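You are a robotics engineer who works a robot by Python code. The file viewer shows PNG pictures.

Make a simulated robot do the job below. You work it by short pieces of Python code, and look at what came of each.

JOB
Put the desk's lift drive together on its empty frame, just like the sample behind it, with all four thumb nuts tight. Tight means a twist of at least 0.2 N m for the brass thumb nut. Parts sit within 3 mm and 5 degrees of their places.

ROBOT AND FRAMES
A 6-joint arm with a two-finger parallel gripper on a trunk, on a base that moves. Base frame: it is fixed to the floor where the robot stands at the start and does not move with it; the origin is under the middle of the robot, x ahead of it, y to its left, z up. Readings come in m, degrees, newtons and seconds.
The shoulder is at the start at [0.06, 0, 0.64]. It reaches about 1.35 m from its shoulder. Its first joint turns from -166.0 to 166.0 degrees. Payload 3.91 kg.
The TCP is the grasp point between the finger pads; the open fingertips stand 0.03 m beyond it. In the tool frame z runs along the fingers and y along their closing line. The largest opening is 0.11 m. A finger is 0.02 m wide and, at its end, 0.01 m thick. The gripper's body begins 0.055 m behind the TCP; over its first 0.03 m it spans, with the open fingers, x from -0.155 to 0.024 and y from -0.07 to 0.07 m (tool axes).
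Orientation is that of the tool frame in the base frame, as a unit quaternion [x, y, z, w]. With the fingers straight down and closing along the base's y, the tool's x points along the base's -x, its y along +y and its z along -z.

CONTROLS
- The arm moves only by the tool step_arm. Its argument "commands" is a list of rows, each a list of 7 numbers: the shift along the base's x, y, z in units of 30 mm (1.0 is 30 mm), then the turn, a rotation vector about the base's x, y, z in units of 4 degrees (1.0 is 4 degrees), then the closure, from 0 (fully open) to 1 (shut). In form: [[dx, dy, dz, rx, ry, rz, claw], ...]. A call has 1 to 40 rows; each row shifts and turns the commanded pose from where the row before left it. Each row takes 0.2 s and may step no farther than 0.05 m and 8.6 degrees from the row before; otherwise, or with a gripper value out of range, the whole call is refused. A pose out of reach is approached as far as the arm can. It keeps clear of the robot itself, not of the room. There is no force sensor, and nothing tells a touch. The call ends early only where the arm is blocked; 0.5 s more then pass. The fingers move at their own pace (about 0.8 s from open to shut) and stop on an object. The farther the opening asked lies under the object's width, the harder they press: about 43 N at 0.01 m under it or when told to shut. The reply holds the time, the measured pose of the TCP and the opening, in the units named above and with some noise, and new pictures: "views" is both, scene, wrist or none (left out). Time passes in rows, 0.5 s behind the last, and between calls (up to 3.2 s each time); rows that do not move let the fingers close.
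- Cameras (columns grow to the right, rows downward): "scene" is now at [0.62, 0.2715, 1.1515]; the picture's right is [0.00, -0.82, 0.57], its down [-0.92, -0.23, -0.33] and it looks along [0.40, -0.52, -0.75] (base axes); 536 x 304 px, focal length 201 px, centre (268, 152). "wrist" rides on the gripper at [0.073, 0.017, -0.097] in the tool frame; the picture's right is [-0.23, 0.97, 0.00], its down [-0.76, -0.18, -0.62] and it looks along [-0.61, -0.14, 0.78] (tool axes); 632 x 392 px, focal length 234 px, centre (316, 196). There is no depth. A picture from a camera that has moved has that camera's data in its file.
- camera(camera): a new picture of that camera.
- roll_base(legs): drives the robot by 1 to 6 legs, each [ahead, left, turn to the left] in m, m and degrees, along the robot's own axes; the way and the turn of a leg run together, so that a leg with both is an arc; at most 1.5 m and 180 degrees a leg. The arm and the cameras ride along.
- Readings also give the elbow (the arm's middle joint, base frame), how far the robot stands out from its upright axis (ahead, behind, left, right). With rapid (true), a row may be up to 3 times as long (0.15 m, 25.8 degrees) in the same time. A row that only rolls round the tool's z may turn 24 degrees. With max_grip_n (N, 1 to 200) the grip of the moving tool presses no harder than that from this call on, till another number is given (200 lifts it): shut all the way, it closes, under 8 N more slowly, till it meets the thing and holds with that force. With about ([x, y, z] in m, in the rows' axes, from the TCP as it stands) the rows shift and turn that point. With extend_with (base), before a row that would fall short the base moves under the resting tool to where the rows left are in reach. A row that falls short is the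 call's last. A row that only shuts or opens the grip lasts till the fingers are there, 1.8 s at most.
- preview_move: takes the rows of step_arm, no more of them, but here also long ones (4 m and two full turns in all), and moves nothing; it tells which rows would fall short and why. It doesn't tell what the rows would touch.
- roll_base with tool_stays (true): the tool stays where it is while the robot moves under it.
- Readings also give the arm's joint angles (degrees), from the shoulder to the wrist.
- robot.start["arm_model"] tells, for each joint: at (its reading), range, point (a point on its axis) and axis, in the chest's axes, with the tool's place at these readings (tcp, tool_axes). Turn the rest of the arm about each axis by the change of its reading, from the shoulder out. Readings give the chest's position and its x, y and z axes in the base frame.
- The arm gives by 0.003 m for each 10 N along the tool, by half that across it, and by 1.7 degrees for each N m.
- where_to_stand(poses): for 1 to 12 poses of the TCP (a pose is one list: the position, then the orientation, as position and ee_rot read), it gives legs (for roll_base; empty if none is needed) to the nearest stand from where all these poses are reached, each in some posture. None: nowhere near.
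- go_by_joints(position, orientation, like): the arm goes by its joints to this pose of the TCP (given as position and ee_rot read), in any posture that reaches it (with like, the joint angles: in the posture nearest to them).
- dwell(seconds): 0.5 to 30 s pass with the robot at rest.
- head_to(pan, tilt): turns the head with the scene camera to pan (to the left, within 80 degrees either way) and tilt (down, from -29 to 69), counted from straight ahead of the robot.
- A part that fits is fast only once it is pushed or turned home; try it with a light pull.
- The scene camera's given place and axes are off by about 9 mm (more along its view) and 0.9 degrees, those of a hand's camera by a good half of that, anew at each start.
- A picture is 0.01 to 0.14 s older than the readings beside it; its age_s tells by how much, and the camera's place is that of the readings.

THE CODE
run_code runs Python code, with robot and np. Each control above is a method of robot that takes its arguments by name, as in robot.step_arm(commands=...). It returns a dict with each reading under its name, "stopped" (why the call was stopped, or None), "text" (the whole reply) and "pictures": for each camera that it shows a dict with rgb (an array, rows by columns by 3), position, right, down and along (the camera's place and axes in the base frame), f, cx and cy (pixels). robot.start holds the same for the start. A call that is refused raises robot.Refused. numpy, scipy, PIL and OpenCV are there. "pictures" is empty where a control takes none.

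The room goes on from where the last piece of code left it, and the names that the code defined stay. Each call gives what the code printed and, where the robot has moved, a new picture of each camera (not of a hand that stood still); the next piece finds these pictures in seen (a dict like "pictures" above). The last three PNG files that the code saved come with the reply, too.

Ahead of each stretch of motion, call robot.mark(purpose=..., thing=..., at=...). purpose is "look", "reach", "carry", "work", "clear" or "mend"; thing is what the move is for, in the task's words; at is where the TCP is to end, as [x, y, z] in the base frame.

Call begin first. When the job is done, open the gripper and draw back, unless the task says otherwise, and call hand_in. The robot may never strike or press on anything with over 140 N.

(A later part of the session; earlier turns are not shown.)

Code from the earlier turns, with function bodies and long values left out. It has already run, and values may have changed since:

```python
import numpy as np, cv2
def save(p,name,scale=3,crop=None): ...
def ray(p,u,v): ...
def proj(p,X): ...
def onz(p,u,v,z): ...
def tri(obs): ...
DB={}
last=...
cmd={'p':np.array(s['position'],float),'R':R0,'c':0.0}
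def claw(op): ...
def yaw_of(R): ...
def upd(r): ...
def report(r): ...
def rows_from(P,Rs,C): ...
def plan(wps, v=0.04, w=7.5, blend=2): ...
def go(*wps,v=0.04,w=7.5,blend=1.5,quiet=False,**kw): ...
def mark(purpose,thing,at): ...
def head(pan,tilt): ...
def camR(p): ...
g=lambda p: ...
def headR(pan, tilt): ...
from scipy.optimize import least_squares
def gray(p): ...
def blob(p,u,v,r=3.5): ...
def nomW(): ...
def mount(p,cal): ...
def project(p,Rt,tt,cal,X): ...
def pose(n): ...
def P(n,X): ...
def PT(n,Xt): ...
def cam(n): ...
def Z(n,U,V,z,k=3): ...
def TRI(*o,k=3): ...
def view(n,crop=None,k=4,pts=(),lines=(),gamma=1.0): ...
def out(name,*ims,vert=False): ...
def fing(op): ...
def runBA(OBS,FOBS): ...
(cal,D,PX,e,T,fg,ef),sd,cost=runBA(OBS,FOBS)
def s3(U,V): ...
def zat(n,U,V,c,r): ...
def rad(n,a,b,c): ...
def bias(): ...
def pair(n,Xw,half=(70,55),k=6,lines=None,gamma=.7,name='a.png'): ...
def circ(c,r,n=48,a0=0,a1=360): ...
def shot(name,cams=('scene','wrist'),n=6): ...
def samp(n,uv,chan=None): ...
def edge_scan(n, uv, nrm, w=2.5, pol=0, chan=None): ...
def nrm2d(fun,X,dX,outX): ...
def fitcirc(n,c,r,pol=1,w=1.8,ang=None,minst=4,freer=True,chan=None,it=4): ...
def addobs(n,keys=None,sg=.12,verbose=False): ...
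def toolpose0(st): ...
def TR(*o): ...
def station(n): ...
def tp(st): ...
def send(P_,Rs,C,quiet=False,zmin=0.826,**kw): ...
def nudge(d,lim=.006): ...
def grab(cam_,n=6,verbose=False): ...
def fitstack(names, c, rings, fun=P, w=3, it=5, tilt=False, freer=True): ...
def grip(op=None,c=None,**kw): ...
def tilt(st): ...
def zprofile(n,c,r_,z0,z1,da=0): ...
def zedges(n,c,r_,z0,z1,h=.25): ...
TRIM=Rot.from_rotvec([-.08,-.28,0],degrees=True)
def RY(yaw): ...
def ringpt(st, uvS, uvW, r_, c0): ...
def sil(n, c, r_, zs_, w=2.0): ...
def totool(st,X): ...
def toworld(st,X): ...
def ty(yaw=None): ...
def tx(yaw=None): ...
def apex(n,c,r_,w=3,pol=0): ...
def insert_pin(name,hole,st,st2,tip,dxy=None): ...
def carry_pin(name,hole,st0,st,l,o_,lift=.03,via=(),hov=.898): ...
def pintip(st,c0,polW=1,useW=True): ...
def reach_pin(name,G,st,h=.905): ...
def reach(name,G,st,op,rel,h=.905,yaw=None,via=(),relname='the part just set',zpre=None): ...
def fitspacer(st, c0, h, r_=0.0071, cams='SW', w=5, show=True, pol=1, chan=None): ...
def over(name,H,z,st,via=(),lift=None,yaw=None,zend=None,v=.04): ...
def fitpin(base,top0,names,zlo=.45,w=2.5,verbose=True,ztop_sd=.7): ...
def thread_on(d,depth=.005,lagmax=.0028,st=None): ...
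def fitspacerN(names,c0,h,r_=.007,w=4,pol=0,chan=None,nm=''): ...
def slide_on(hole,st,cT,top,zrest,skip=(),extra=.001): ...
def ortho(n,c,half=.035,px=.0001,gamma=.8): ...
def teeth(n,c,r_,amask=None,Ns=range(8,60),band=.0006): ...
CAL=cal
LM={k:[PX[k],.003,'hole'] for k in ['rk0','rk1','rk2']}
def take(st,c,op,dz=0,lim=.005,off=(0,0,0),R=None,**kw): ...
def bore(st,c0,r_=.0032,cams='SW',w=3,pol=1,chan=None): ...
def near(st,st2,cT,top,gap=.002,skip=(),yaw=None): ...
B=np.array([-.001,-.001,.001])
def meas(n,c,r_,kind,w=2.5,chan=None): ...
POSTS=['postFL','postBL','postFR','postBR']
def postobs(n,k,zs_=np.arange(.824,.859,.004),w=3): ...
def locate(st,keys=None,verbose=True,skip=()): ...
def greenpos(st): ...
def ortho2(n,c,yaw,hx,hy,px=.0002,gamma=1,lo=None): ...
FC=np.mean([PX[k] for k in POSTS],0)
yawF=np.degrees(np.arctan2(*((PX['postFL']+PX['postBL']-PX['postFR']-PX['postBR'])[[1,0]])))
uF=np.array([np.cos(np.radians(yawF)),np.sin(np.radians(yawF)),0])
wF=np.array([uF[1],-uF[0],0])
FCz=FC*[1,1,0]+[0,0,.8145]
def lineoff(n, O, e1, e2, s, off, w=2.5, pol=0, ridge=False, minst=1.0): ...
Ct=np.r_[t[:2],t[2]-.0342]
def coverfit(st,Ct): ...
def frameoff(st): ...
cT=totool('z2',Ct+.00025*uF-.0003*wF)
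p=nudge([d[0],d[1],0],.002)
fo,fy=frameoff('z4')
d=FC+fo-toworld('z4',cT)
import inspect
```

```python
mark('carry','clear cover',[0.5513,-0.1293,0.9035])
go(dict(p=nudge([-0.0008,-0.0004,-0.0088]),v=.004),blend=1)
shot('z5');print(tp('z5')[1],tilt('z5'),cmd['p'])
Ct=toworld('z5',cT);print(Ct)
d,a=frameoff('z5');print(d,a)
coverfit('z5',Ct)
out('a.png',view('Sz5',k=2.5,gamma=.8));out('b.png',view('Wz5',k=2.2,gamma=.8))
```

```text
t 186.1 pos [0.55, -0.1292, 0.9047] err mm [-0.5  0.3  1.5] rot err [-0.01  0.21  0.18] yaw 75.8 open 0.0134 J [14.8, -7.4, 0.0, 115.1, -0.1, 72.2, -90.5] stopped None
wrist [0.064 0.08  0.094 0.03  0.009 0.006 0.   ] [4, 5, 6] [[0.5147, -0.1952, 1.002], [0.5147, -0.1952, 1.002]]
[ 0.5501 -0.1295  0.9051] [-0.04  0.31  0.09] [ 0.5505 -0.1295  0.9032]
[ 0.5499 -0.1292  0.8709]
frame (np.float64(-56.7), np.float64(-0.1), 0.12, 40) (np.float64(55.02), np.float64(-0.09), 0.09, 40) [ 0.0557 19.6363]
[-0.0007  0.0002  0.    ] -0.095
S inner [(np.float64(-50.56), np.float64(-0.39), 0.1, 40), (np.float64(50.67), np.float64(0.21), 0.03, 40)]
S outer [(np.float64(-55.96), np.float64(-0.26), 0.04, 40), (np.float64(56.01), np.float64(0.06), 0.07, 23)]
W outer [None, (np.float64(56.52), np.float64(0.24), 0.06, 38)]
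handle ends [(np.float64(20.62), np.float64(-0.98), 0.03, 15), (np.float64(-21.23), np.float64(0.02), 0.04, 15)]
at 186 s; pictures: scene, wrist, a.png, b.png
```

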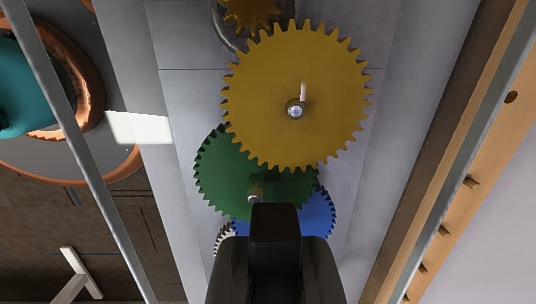

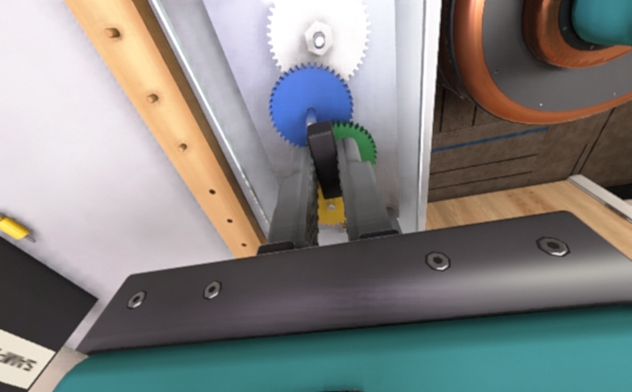

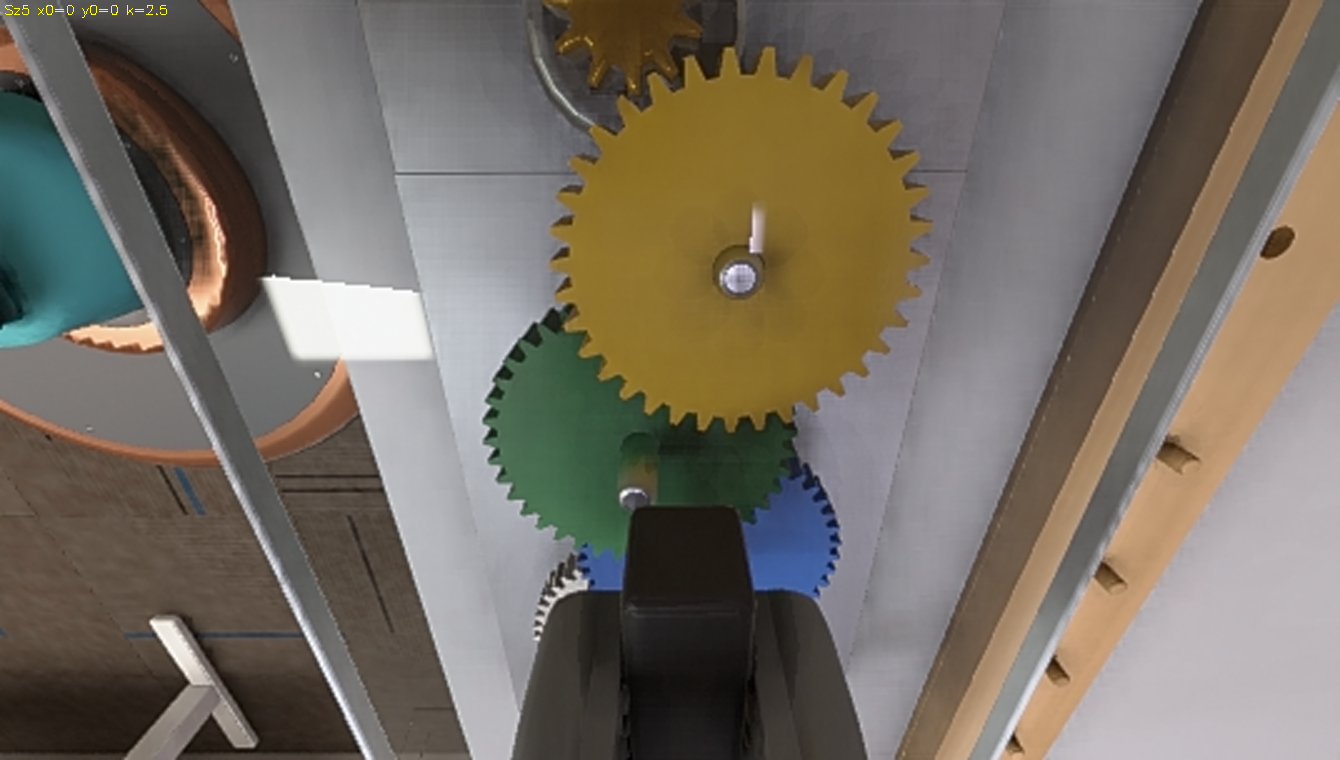

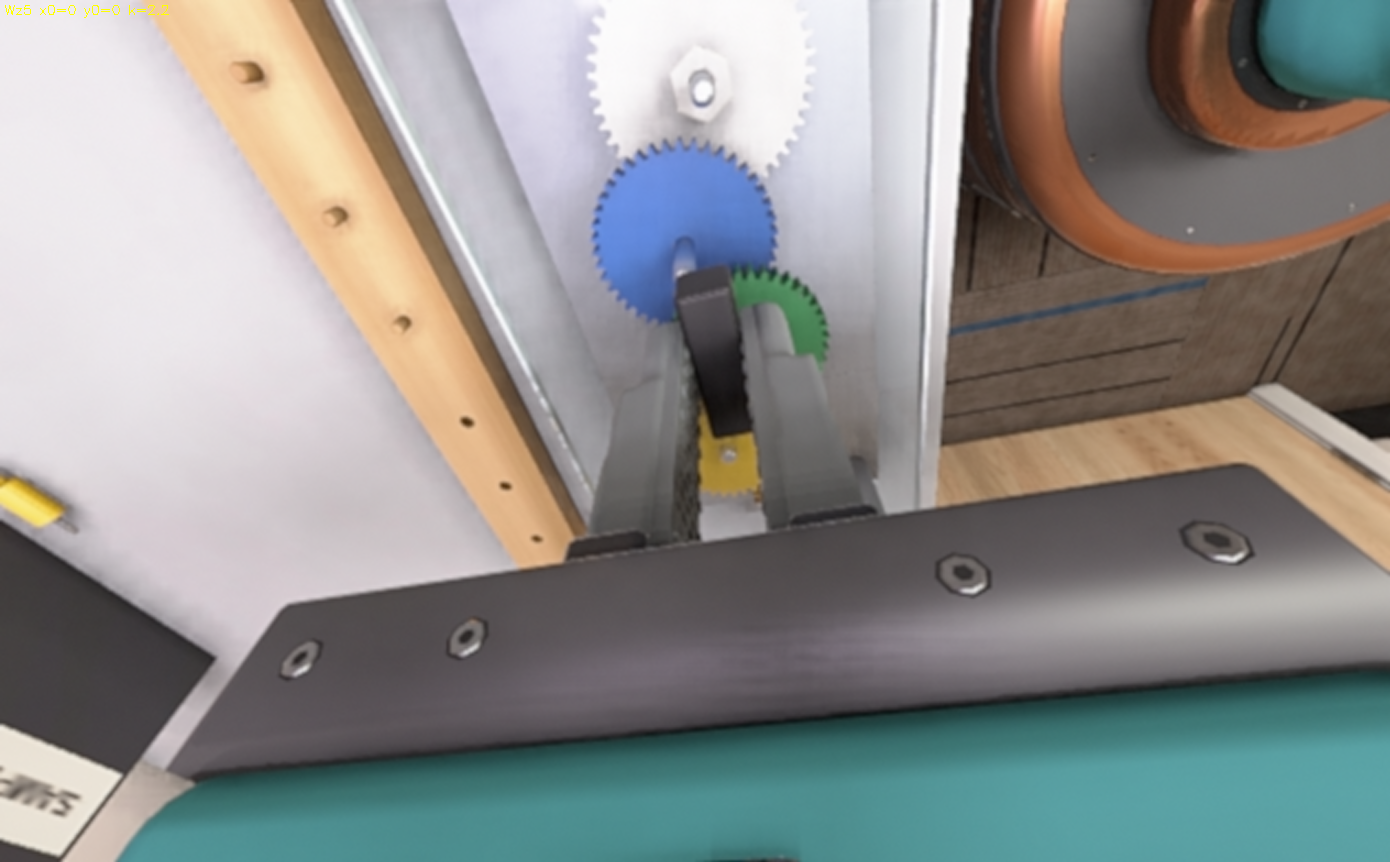

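```python
mark('work','clear cover',[0.5502,-0.1293,0.9045])
go(dict(p=nudge([0,0,-0.002]),v=.002),blend=1)
shot('z6');print(tp('z6')[1],tilt('z6'),cmd['p'])
Ct=toworld('z6',cT);print(Ct)
d,a=frameoff('z6');print(d,a)
coverfit('z6',Ct)
# image-based height change
for st in ['z4','z5','z6']:
    f_=fitcirc('S'+st,np.r_[PX['h1b'][:2],.855],.0035,w=6,pol=1);print(st,None if f_ is None else (f_['uv'],f_['r']))
out('a.png',view('Sz5',(200,0,400,230),k=3.3,gamma=.8),view('Sz6',(200,0,400,230),k=3.3,gamma=.8))
```

```text
t 186.6 pos [0.5497, -0.1292, 0.9047] err mm [-0.8  0.3  3.5] rot err [-0.15  0.39  0.02] yaw 75.6 open 0.0134 J [14.8, -7.4, 0.0, 115.1, -0.2, 72.2, -90.4] stopped None
wrist [0.008 0.009 0.009 0.086 0.007 0.008 0.   ] [1, 2, 4, 5, 6] [[0.5143, -0.1951, 1.002], [0.5143, -0.1951, 1.002]]
[ 0.5498 -0.1295  0.9051] [-0.1   0.37  0.02] [ 0.5505 -0.1295  0.9012]
[ 0.5495 -0.1292  0.8709]
frame (np.float64(-56.83), np.float64(-0.06), 0.07, 40) (np.float64(54.86), np.float64(-0.05), 0.08, 40) [0.0556 9.3707]
[-0.0008  0.0001 -0.    ] -0.055
S inner [(np.float64(-50.64), np.float64(-0.24), 0.11, 40), (np.float64(50.63), np.float64(0.21), 0.03, 40)]
S outer [(np.float64(-56.03), np.float64(-0.12), 0.03, 40), (np.float64(55.93), np.float64(0.11), 0.05, 26)]
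W outer [None, (np.float64(56.5), np.float64(0.26), 0.03, 36)]
handle ends [(np.float64(20.58), np.float64(-1.47), 0.04, 15), (np.float64(-21.21), np.float64(-0.17), 0.02, 15)]
z4 (array([289.4316, 106.6157]), np.float64(0.003596845062528312))
z5 (array([293.8742, 106.2606]), np.float64(0.002687291322573606))
z6 (array([296.4685, 108.9919]), np.float64(0.003689729374686652))
at 187 s; pictures: scene, wrist, a.png
```

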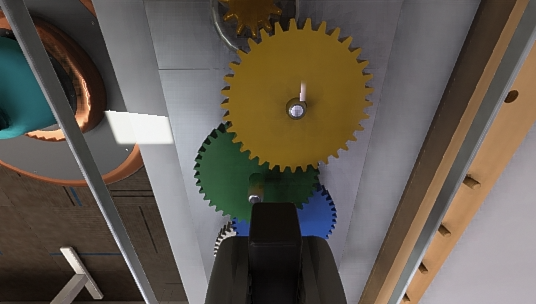

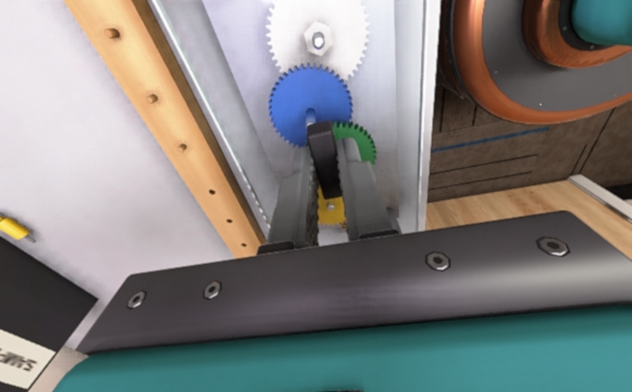

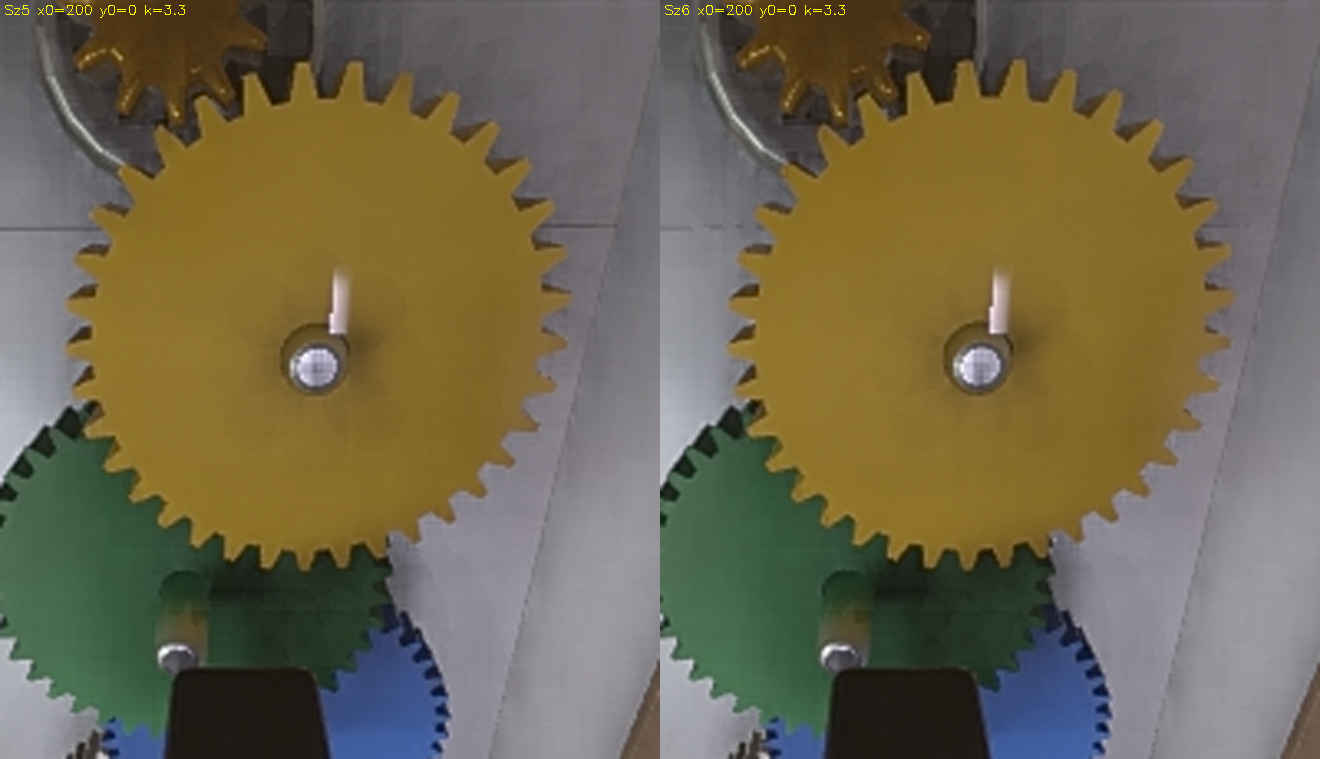

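```python
print(list(DB.keys()))
nutA=np.array([0.6321,0.0395,0.811])
res=[]
for n in DB:
    try:
        c=cam(n);uv=P(n,nutA);H,W=DB[n]['img'].shape[:2]
        d=np.linalg.norm(np.array(c['position'])-nutA)
        if 20<uv[0]<W-20 and 20<uv[1]<H-20 and (nutA-np.array(c['position']))@np.array(c['along'])>0: res.append((round(d,3),n,uv.round()))
    except Exception as e: print(n,e)
print(sorted(res,key=lambda x:x[0])[:12])
```

```text
['S0', 'W0', 'S1', 'W1', 'S1b', 'S2', 'W2', 'S2b', 'W2b', 'S3', 'W3', 'S3b', 'W3b', 'S3c', 'W3c', 'Sm1', 'Wm1', 'Sm2', 'Wm2', 'Sm3', 'Wm3', 'Sm4', 'Wm4', 'Sm5', 'Wm5', 'Sm6', 'Wm6', 'Sm7', 'Wm7', 'Sm8', 'Wm8', 'Sp1', 'Wp1', 'Sp2', 'Wp2', 'Sp3', 'Wp3', 'Sp4', 'Wp4', 'Sp5', 'Wp5', 'Sq1', 'Wq1', 'Sq2', 'Wq2', 'Sq3', 'Wq3', 'Sr1', 'Wr1', 'Sr2', 'Wr2', 'Sr3', 'Wr3', 'Sr4', 'Wr4', 'Ss1', 'Ws1', 'Ss2', 'Ws2', 'Ss3', 'Ws3', 'Sb1', 'Wb1', 'Sb2', 'Wb2', 'Sb3', 'Wb3', 'Sb4', 'Wb4', 'Sc1', 'Wc1', 'Sc2', 'Wc2', 'Sc2n', 'Wc2n', 'Sc2d', 'Wc2d', 'Sd1', 'Wd1', 'Sd2', 'Wd2', 'Sd2n', 'Wd2n', 'Sd2d', 'Wd2d', 'Se1', 'We1', 'Se2', 'We2', 'Se2n', 'We2n', 'Se2d', 'We2d', 'Sf1', 'Wf1', 'Sf2', 'Wf2', 'Sf2n', 'Wf2n', 'Sf2d', 'Wf2d', 'Sg1', 'Wg1', 'Sg2', 'Wg2', 'Sg3', 'Wg3', 'Sg4', 'Wg4', 'Sg5', 'Wg5', 'Sk1', 'Wk1', 'Sk2', 'Wk2', 'Sk3', 'Wk3', 'Sk4', 'Wk4', 'Sk5', 'Wk5', 'Sk6', 'Wk6', 'Sk7', 'Wk7', 'Sk8', 'Wk8', 'Sy1', 'Wy1', 'Sy2', 'Wy2', 'Sy3', 'Wy3', 'Sy4', 'Wy4', 'Sy5', 'Wy5', 'Sy6', 'Wy6', 'Sy7', 'Wy7', 'Sy8', 'Wy8', 'Sz0', 'Wz0', 'Sz1', 'Wz1', 'Sz2', 'Wz2', 'Sz3', 'Wz3', 'Sz4', 'Wz4', 'Sz5', 'Wz5', 'Sz6', 'Wz6']
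[(np.float64(0.107), 'Sr1', array([66., 67.])), (np.float64(0.117), 'Ss1', array([101., 157.])), (np.float64(0.191), 'Ws1', array([437., 140.])), (np.float64(0.191), 'Wk2', array([582.,  91.])), (np.float64(0.193), 'Wk1', array([589.,  88.])), (np.float64(0.203), 'Wk3', array([560.,  85.])), (np.float64(0.21), 'Wr1', array([431., 184.])), (np.float64(0.231), 'Wm7', array([305., 256.])), (np.float64(0.232), 'Wm6', array([305., 256.])), (np.float64(0.233), 'Wm8', array([305., 254.])), (np.float64(0.238), 'Wq1', array([428., 219.])), (np.float64(0.242), 'Wm5', array([306., 242.]))]
at 187 s; pictures: none, as the robot has not moved
```

```python
def cr(n,X,h=(40,35),k=8,lines=(),gamma=.8):
    u,v=P(n,X);return view(n,(u-h[0],v-h[1],u+h[0],v+h[1]),k,lines=[P(n,L) for L in lines],gamma=gamma)
out('a.png',cr('Sr1',nutA,(40,35),8),cr('Ss1',nutA,(40,35),8))
out('b.png',view('S3',k=2.6,gamma=.8))
def best(X,k=8):
    res=[]
    for n in DB:
        c=cam(n);uv=P(n,X);H,W=DB[n]['img'].shape[:2];d=(X-np.array(c['position']))@np.array(c['along'])
        if 20<uv[0]<W-20 and 20<uv[1]<H-20 and d>0: res.append((round(float(d),3),n,uv.round().tolist()))
    return sorted(res)[:k]
for k in ['studFL','studBL','studFR','studBR']: print(k,best(PX[k]))
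```

```text
studFL [(0.043, 'Sy3', [33.0, 78.0]), (0.044, 'Sd2n', [46.0, 59.0]), (0.047, 'Sy2', [56.0, 71.0]), (0.055, 'Sd2', [87.0, 56.0]), (0.059, 'Sz0', [82.0, 62.0]), (0.113, 'Wm6', [422.0, 250.0]), (0.114, 'Wm7', [423.0, 249.0]), (0.115, 'Wm8', [421.0, 245.0])]
studBL [(0.041, 'Sy3', [460.0, 79.0]), (0.042, 'Sd2n', [457.0, 58.0]), (0.045, 'Sy2', [442.0, 70.0]), (0.053, 'Sd2', [419.0, 55.0]), (0.058, 'Sz0', [385.0, 62.0]), (0.089, 'Wr1', [494.0, 132.0]), (0.114, 'Wq1', [475.0, 209.0]), (0.125, 'Wm6', [251.0, 276.0])]
studFR [(0.053, 'Wb4', [445.0, 54.0]), (0.066, 'Wf2d', [421.0, 51.0]), (0.074, 'Wp4', [411.0, 49.0]), (0.076, 'Wp5', [410.0, 48.0]), (0.085, 'Wp3', [400.0, 44.0]), (0.087, 'Wp2', [397.0, 36.0]), (0.092, 'Wb3', [394.0, 37.0]), (0.098, 'Wf2n', [388.0, 33.0])]
studBR [(0.066, 'Wb4', [115.0, 137.0]), (0.08, 'Wf2d', [151.0, 122.0]), (0.083, 'Wc1', [528.0, 215.0]), (0.087, 'Wp4', [166.0, 113.0]), (0.089, 'Wp5', [171.0, 111.0]), (0.098, 'Wp3', [185.0, 102.0]), (0.1, 'Wp2', [187.0, 93.0]), (0.105, 'Wb3', [193.0, 92.0])]
at 187 s; pictures: a.png, b.png
```

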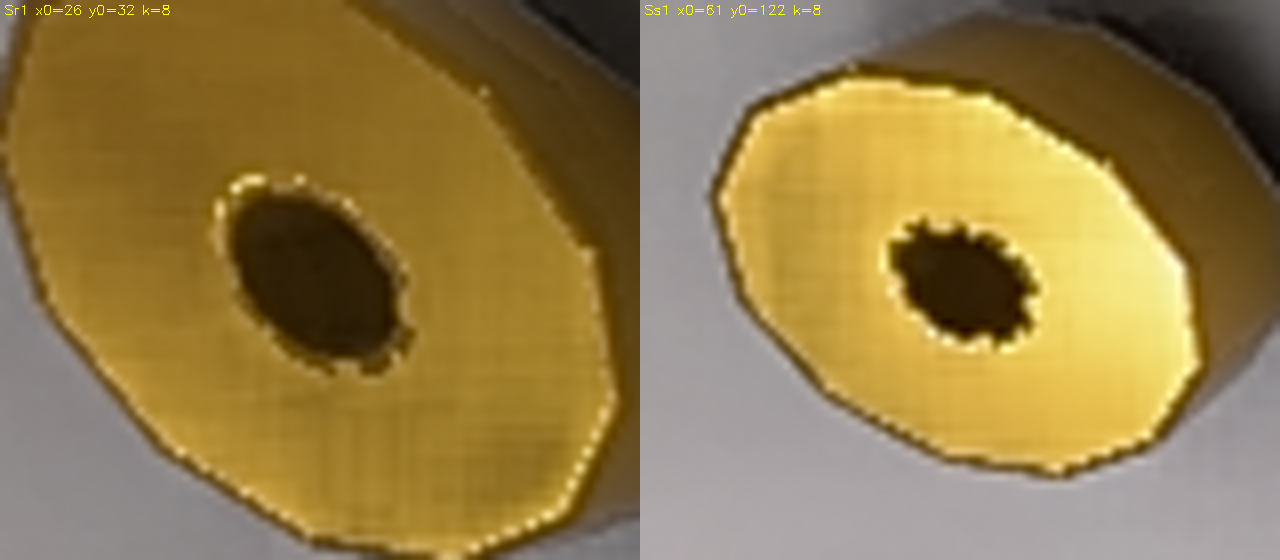

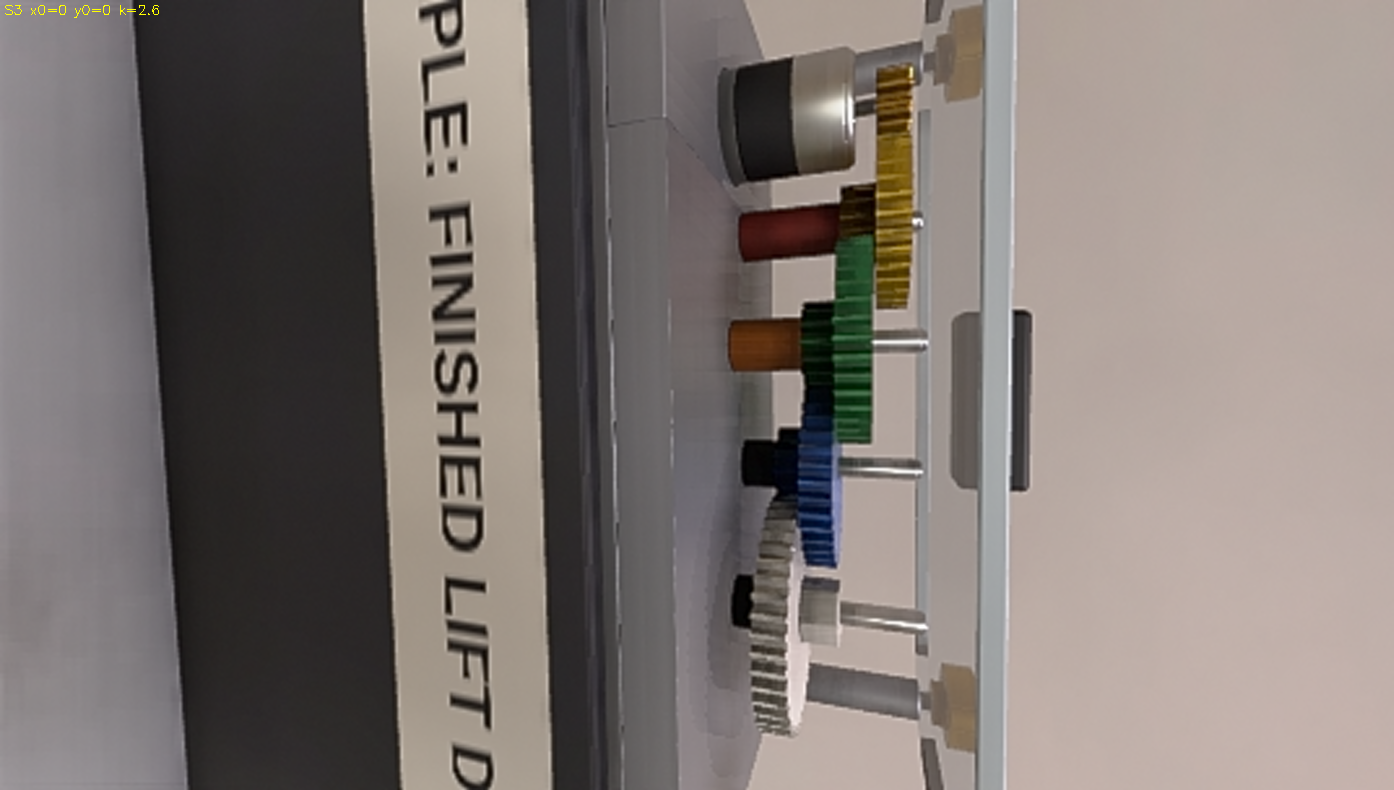

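```python
out('a.png',cr('Sy2',PX['studFL']-[0,0,.006],(60,45),6),cr('Wb4',PX['studBR']-[0,0,.008],(60,45),6))
out('b.png',ortho('Sr1',nutA,.02,.00007),ortho('Ss1',nutA,.02,.00007))
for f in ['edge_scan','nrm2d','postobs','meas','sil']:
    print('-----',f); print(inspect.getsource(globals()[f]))
print(POSTS,LM,TRIM.as_rotvec(degrees=True))
```

```text
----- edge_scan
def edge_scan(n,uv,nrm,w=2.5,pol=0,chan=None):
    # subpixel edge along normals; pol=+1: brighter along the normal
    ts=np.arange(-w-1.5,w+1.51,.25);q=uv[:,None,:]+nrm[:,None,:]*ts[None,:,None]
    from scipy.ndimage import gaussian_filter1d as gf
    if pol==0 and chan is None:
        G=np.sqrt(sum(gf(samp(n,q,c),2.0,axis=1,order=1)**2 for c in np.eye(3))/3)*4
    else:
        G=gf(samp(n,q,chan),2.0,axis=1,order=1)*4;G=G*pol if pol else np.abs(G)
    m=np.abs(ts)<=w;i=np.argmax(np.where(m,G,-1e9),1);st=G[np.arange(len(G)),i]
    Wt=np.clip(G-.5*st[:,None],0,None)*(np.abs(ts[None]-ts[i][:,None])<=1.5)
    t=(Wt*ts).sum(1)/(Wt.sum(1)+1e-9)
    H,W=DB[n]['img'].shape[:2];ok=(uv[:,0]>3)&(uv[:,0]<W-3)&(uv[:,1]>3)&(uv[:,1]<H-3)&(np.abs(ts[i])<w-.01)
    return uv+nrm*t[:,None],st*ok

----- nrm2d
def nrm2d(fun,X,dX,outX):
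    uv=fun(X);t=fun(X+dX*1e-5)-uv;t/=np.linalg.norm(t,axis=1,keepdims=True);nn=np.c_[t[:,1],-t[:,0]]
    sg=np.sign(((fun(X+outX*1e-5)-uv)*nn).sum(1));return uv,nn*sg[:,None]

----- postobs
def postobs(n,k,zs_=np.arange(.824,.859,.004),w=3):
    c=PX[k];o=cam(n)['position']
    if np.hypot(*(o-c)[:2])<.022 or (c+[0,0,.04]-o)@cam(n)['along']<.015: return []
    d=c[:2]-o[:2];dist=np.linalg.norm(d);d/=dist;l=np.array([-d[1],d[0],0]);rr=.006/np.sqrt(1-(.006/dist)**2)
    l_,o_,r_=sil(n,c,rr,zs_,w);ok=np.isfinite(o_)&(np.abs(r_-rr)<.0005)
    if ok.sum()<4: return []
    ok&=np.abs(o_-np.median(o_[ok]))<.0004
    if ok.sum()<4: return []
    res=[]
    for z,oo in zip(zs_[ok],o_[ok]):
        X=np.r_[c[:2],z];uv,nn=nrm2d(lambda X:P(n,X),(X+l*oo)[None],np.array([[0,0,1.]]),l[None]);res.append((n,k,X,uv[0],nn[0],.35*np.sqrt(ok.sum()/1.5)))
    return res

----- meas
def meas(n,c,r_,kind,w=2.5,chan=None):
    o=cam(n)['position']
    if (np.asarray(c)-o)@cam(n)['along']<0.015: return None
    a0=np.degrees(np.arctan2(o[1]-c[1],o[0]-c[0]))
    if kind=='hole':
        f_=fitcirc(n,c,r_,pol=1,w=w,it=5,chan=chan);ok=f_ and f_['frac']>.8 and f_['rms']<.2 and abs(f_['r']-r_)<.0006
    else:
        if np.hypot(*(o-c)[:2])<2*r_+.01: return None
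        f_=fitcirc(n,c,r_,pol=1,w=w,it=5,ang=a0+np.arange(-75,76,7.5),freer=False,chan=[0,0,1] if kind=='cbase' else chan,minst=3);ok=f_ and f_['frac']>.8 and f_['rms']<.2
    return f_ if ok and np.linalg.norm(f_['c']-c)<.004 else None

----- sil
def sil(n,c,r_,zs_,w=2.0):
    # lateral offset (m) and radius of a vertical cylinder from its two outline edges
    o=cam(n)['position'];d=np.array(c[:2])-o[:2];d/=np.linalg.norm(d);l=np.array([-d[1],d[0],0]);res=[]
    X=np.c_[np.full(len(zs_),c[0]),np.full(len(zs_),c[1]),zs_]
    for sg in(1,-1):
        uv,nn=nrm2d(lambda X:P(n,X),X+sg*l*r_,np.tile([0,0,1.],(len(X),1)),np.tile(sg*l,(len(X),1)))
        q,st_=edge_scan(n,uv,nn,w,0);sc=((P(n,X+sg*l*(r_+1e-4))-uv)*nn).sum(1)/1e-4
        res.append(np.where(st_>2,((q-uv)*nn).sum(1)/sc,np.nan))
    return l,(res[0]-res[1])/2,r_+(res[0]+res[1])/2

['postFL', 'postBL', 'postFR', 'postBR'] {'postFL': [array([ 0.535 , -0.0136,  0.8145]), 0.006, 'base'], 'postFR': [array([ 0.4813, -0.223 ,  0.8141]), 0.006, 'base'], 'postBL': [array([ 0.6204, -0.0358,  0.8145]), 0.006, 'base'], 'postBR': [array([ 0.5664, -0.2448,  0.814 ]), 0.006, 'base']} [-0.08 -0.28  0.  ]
at 187 s; pictures: a.png, b.png
```

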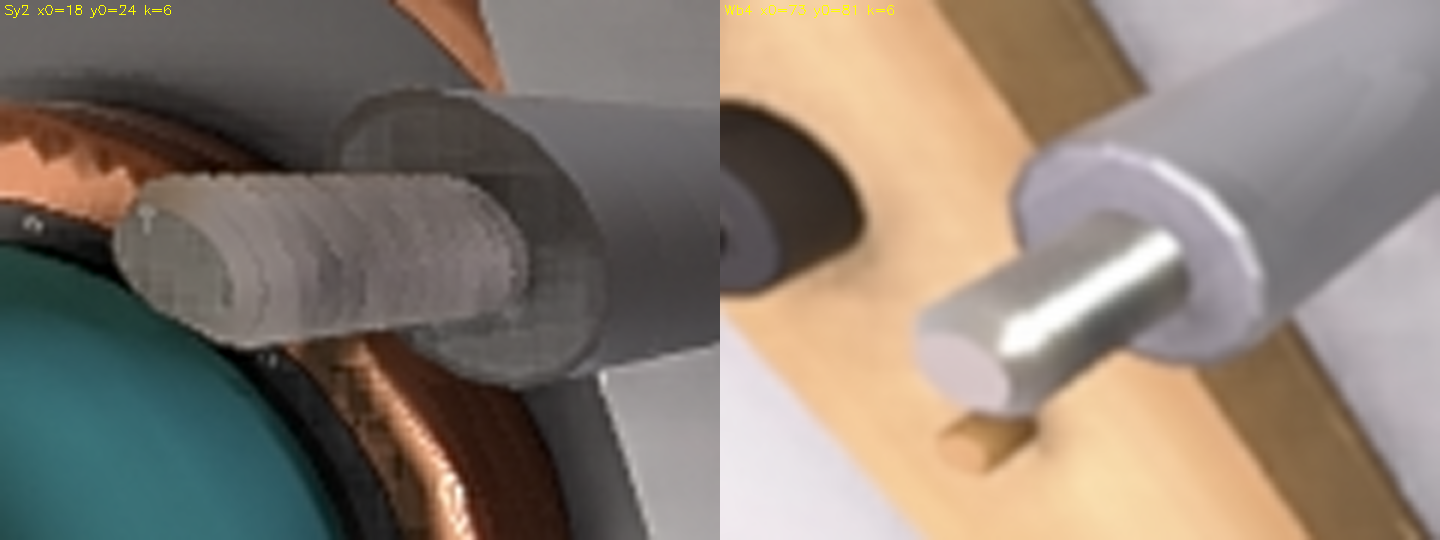

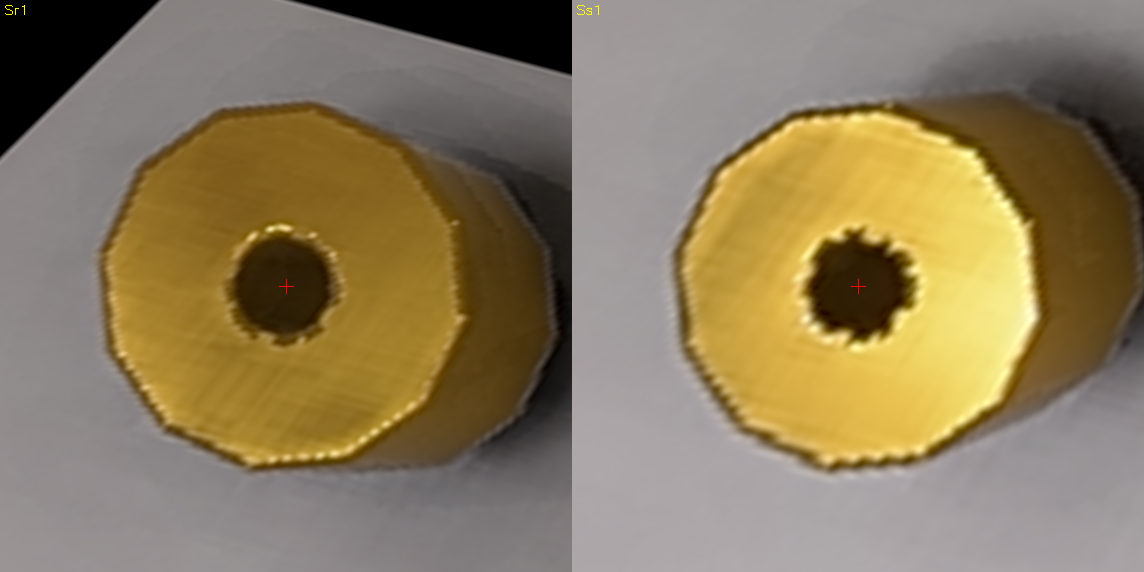

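```python
def poly12(c,ap,ph,closed=True):
    a=np.radians(ph+15+30*np.arange(13 if closed else 12));return np.asarray(c)+ap/np.cos(np.radians(15))*np.c_[np.cos(a),np.sin(a),0*a]
def fit12(n,c,ap=.013,ph=None,w=2.5,free=True,it=4,chan=None,skipdirs=(),minst=2.5):
    c=np.array(c,float);ss=np.array([-.55,-.25,0,.25,.55])
    def geo(c,ap,ph):
        a=np.radians(ph+30*np.arange(12));E=np.repeat(np.c_[np.cos(a),np.sin(a),0*a],len(ss),0);T=np.c_[-E[:,1],E[:,0],0*E[:,0]]
        return c+ap*E+np.tile(ss,12)[:,None]*ap*.268*T,E,T
    def keep(E):
        m=np.ones(len(E),bool)
        for d in skipdirs: m&=np.abs(E[:,0]*np.cos(np.radians(d))+E[:,1]*np.sin(np.radians(d))-1)>.09
        return m
    best_=None
    for p0 in ([0,10,20] if ph is None else [ph]):
        c1,a1,p1=c.copy(),ap,p0
        for k in range(it):
            X,E,T=geo(c1,a1,p1);uv,nn=nrm2d(lambda X:P(n,X),X,T,E);q,s=edge_scan(n,uv,nn,w if k<2 else min(w,1.8),0,chan);ok=(s>minst)&keep(E)
            if ok.sum()<20: break
            f=lambda x:((P(n,geo(c1+[x[0]*1e-3,x[1]*1e-3,0],a1+x[2]*1e-3*free,p1+x[3])[0][ok])-q[ok])*nn[ok]).sum(1)
            s_=least_squares(lambda x:np.r_[f(x),x[2]*.01,x[3]*.01],np.zeros(4),loss='cauchy',f_scale=.25);x=s_.x
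            c1=c1+[x[0]*1e-3,x[1]*1e-3,0];a1+=x[2]*1e-3*free;p1+=x[3]
        else:
            sc=(np.abs(s_.fun[:-2])<.3).sum()
            if best_ is None or sc>best_['n']: best_=dict(c=c1,ap=a1,ph=p1%30,n=int(sc),uv=P(n,c1),rms=float(np.sqrt(np.median(s_.fun**2))))
    return best_
for n in ['Sr1','Ss1','Ws1','Wr1']: print(n,fit12(n,nutA,.0128))
print(best(np.array([.8312,-.2744,.811]),5));print(best(np.array([.986,.1997,.811]),5));print(best(np.array([.9972,.2762,.811]),5))
print(robot.start['arm_model'])
```

```text
Sr1 {'c': array([0.6319, 0.0398, 0.811 ]), 'ap': np.float64(0.012495358220081756), 'ph': np.float64(5.275663672110592), 'n': 37, 'uv': array([64.9952, 65.9959]), 'rms': 0.20407190299412958}
Ss1 {'c': array([0.6319, 0.0392, 0.811 ]), 'ap': np.float64(0.01230769107580606), 'ph': np.float64(4.468154785369111), 'n': 42, 'uv': array([101.5016, 158.1479]), 'rms': 0.18811091823662765}
Ws1 {'c': array([0.6331, 0.0401, 0.811 ]), 'ap': np.float64(0.012633318392816048), 'ph': np.float64(5.538675682109934), 'n': 51, 'uv': array([435.7866, 141.5343]), 'rms': 0.1389849931017062}
Wr1 {'c': array([0.6328, 0.0397, 0.811 ]), 'ap': np.float64(0.012753264704195643), 'ph': np.float64(27.887166395250286), 'n': 49, 'uv': array([430.2907, 184.3157]), 'rms': 0.16765907558604826}
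[(0.059, 'Sm2', [289.0, 230.0]), (0.13, 'S3c', [394.0, 239.0]), (0.141, 'S3b', [329.0, 197.0]), (0.146, 'Wm2', [326.0, 185.0]), (0.159, 'W3', [197.0, 91.0])]
[(0.312, 'Wk1', [244.0, 335.0]), (0.312, 'Wk2', [240.0, 335.0]), (0.314, 'Wk4', [393.0, 340.0]), (0.325, 'Wk3', [244.0, 322.0]), (0.346, 'Wz1', [343.0, 357.0])]
[(0.338, 'Wk4', [434.0, 351.0]), (0.357, 'Wk1', [270.0, 355.0]), (0.357, 'Wk2', [267.0, 355.0]), (0.37, 'Wk3', [269.0, 343.0]), (0.395, 'S0', [169.0, 34.0])]
{'at': [-37.92, -7.1, 0.0, 95.27, -0.07, 91.74, 37.89], 'range': [[-164.0, 164.0], [-84.0, 118.0], [0.0, 0.0], [2.0, 147.0], [-164.0, 164.0], [-115.0, 115.0], [-172.0, 172.0]], 'point': [[-0.001, -0.0004, -0.1494], [-0.0013, -0.0006, 0.0006], [-0.0191, -0.0142, 0.1771], [-0.0242, -0.018, 0.5946], [0.1126, 0.0887, 0.6468], [0.4059, 0.3172, 0.6595], [0.4062, 0.3173, 0.5895]], 'axis': [[0.0021, 0.0009, -1.0], [-0.6146, 0.7888, -0.0006], [0.0, 0.0, 0.0], [-0.6146, 0.7888, -0.0006], [0.7883, 0.6143, 0.0342], [-0.6146, 0.7888, -0.0019], [0.0042, 0.0009, -1.0]], 'slides': [False, False, False, False, False, False, False], 'tcp': [0.4068, 0.3174, 0.4545], 'tool_axes': [[-1.0, -0.0005, -0.0042], [-0.0005, 1.0, 0.0009], [0.0042, 0.0009, -1.0]]}
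at 187 s; pictures: none, as the robot has not moved
```

```python
nutA=np.array([0.632,0.0395,0.811])
def pv(wps,**k):
    P_,Rs,C=plan(wps,k.get('v',.04),k.get('w',8.3),k.get('blend',1.5));print(len(P_),'rows');r=robot.preview_move(commands=rows_from(P_[:40],Rs[:40],C[:40]));print(r['text'][:600])
p0=cmd['p'].copy();G=np.r_[nutA[:2],.849]
wps=[dict(p=[p0[0],p0[1],.932],v=.025),dict(p=np.r_[(G-B)[:2],.926],yaw=146,op=.042,v=.03),dict(p=G-B,yaw=155,v=.02)]
pv(wps)
mark('clear','clear cover',[p0[0],p0[1],.93]);send([p0+[0,0,.002]],[cmd['R']],[claw(.028)],quiet=True)
mark('reach','thumb nut',G)
go(*wps,w=8.3)
shot('nA1')
for ch in 'SW': print(fit12(ch+'nA1',nutA,.0125))
pair('nA1',nutA,lines=[poly12(nutA,.0125,5)])
```

```text
16 rows
every row is in reach
t 191.1 pos [0.6325, 0.0414, 0.849] err mm [-0.5  0.9  1. ] rot err [-0.33  0.02 -0.07] yaw 154.9 open 0.0419 J [-4.2, 0.3, 0.0, 113.3, -0.5, 66.0, -150.6] stopped None
{'c': array([0.6335, 0.041 , 0.811 ]), 'ap': np.float64(0.012612231658127804), 'ph': np.float64(4.7804610759123065), 'n': 59, 'uv': array([274.3161, 241.9639]), 'rms': 0.11874639796460199}
{'c': array([0.6328, 0.0404, 0.811 ]), 'ap': np.float64(0.012522599252036975), 'ph': np.float64(3.3851437625620298), 'n': 36, 'uv': array([326.9646, 151.0155]), 'rms': 0.16112797989232736}
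at 191 s; pictures: scene, wrist, a.png
```

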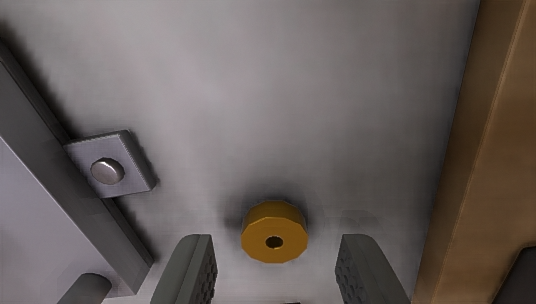

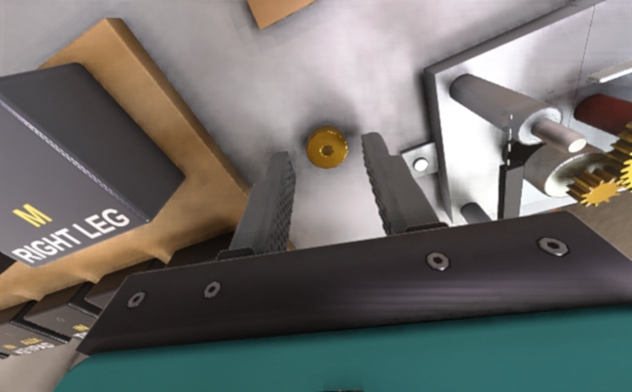

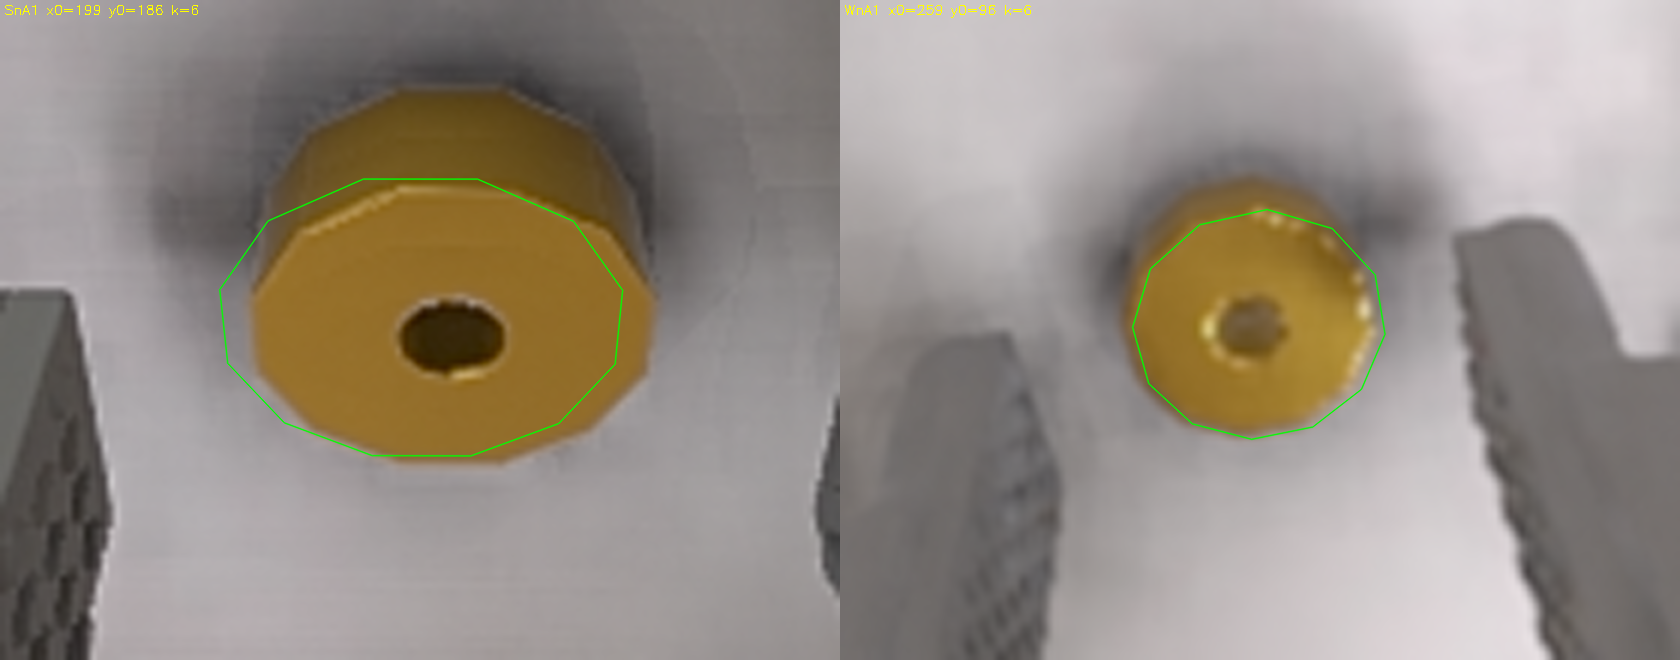

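```python
def nutfit(st,c0,ph=None,verbose=True):
    fs=fit12('S'+st,c0,.0125,ph=ph,w=6);fs=fit12('S'+st,fs['c'],.0125,ph=fs['ph'])
    bs=fitcirc('S'+st,fs['c'],.0035,pol=1,w=3,it=5,minst=1.5);bw=fitcirc('W'+st,fs['c'],.0035,pol=1,w=3,it=5,minst=1.0,chan=[1,0,-1])
    X,e_=TR(('S'+st,*fs['uv']),('W'+st,*bw['uv']))
    if verbose: print('S12',fs['c'],round(fs['ap']*1e3,2),'ph',round(fs['ph'],1),fs['n'],'Sbore',None if bs is None else (bs['c'],round(bs['r']*1e3,2)),'Wbore',bw['c'],round(bw['r']*1e3,2),round(bw['rms'],2),'\n X',X,e_,'tool mm',(totool(st,X)*1e3).round(2))
    return X,fs['ph']
X,ph=nutfit('nA1',[.6333,.041,.811])
print(tp('nA1')[1],tilt('nA1'))
pair('nA1',X,lines=[poly12(X,.0125,ph),circ(X,.0035)])
out('b.png',view('WnA1',(400,0,632,260),5,gamma=.9))
```

```text
S12 [0.6335 0.041  0.811 ] 12.61 ph 4.7 58 Sbore (array([0.6338, 0.0408, 0.811 ]), np.float64(3.31)) Wbore [0.6327 0.0399 0.811 ] 3.31 0.1 
 X [0.633  0.0405 0.8111] [[-1.7, -0.1], [-1.0, 0.2]] tool mm [ 1.04  0.41 37.71]
[0.6321 0.0416 0.8488] [-0.65  0.35 79.39]
at 191 s; pictures: a.png, b.png
```

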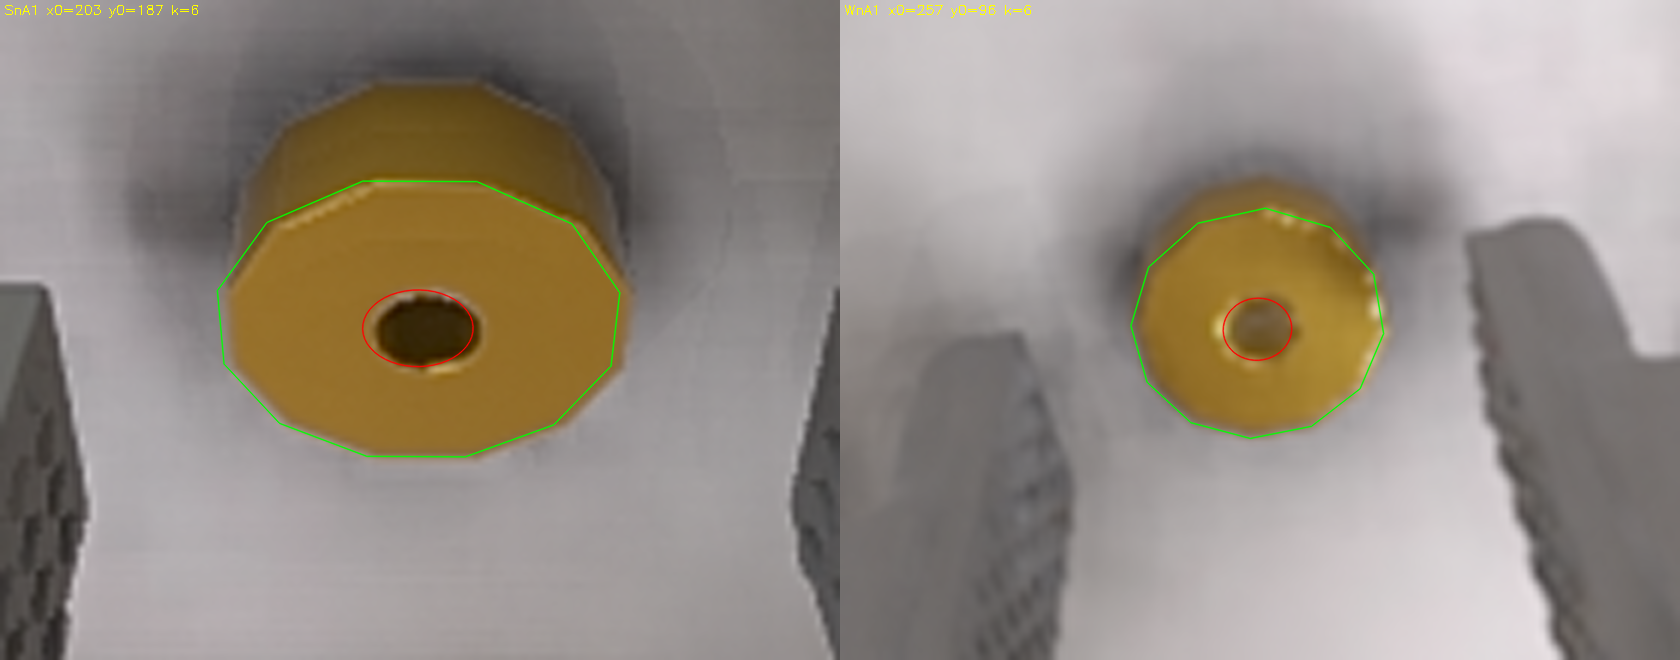

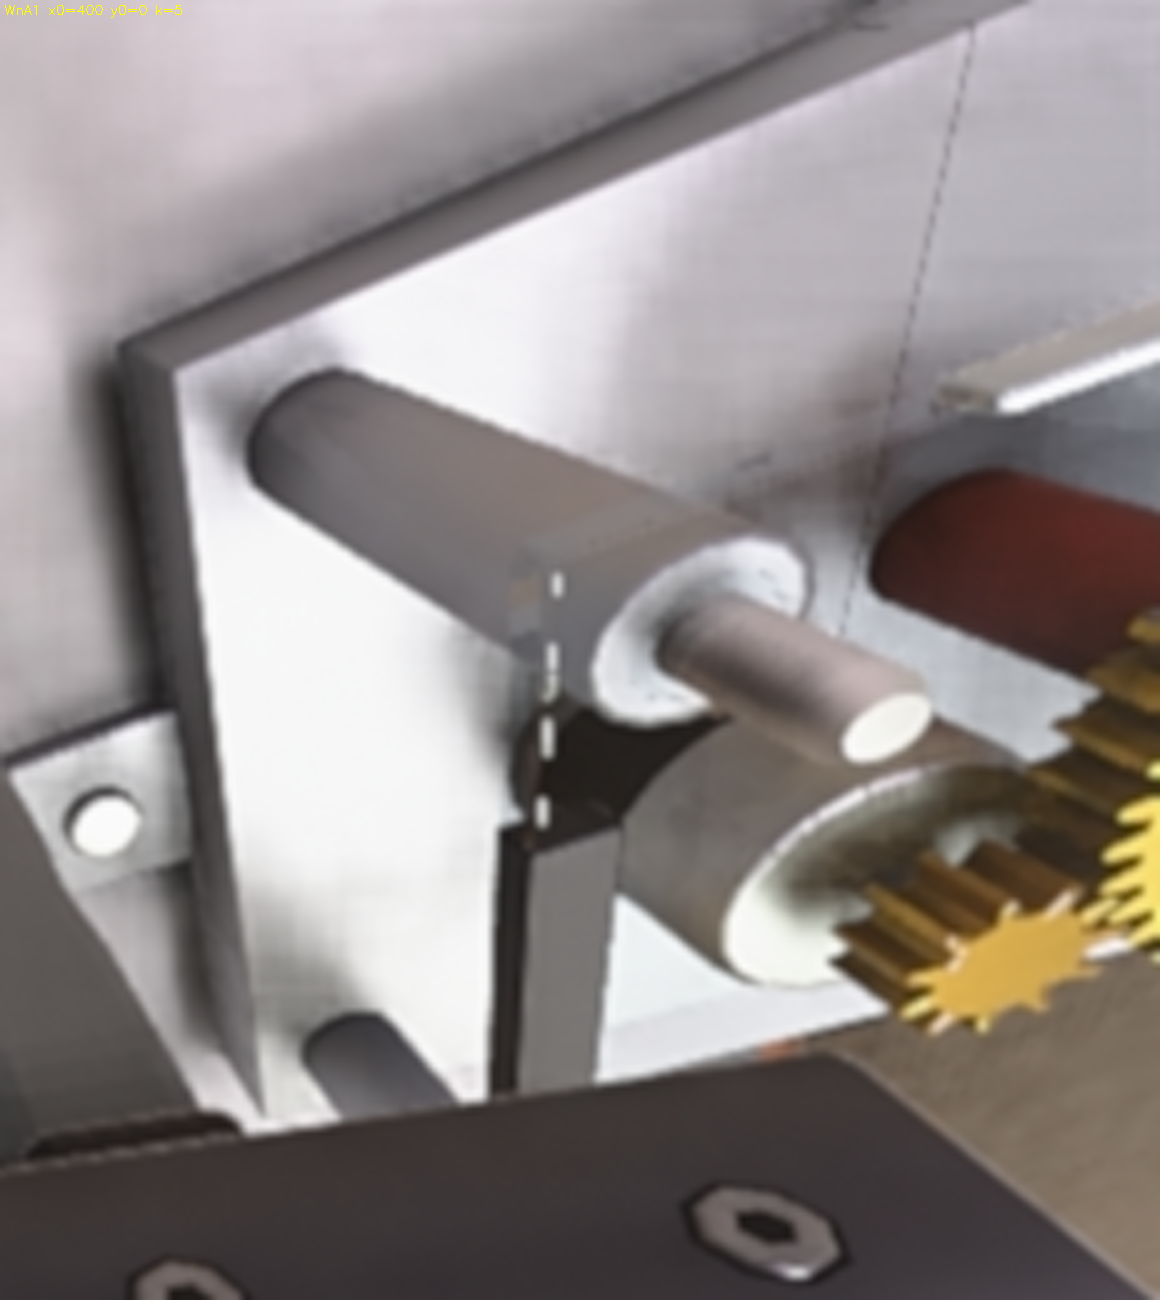

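```python
print(DB['SnA1']['head_read'],DB['Sz4']['head_read'],CAL)
ims=[]
for st in ['nA1','z0','y1','k3']:
    op=DB['W'+st]['open'];L=[toworld(st,np.array([x,sg*op/2,z])) for sg in(1,-1) for x,z in [(-.006,.0312)]]
    Ls=[np.array([toworld(st,np.array([x,sg*op/2,z])) for x,z in [(-.0095,.0),(-.006,.0312),(.006,.0312),(.0095,0)]]) for sg in(1,-1)]
    print(st,op,[P('S'+st,l).round(1) for l in L],P('S'+st,toworld(st,np.array([0,0,.0312]))))
    if st in('nA1','z0'): ims.append(view('S'+st,(160,190,390,304),6,lines=[P('S'+st,l) for l in Ls],gamma=.7))
out('a.png',*ims,vert=True)
st='nA1';op=DB['W'+st]['open'];Ls=[np.array([toworld(st,np.array([x,sg*op/2,z])) for x,z in [(-.0095,.0),(-.006,.0312),(.006,.0312),(.0095,0)]]) for sg in(1,-1)]
out('b.png',view('W'+st,(230,100,440,260),6,lines=[P('W'+st,l) for l in Ls]))
```

```text
[0.1, 26.1] [0.1, 26.1] [-0.0055  0.0019  0.0074  0.003  -0.0104 -0.0003  0.      0.     -0.0013 -0.0058  0.0083 -0.0017 -0.0026  0.0042  0.      0.    ]
nA1 0.0419 [array([212. , 243.6]), array([336.8, 243.4])] [274.174  255.4773]
z0 0.0536 [array([194.6, 243.6]), array([354.3, 243.4])] [274.174  255.4773]
y1 0.0619 [array([182.3, 243.6]), array([366.7, 243.4])] [274.174  255.4773]
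k3 0.0355 [array([221.5, 243.6]), array([327.3, 243.4])] [274.174  255.4773]
at 191 s; pictures: a.png, b.png
```

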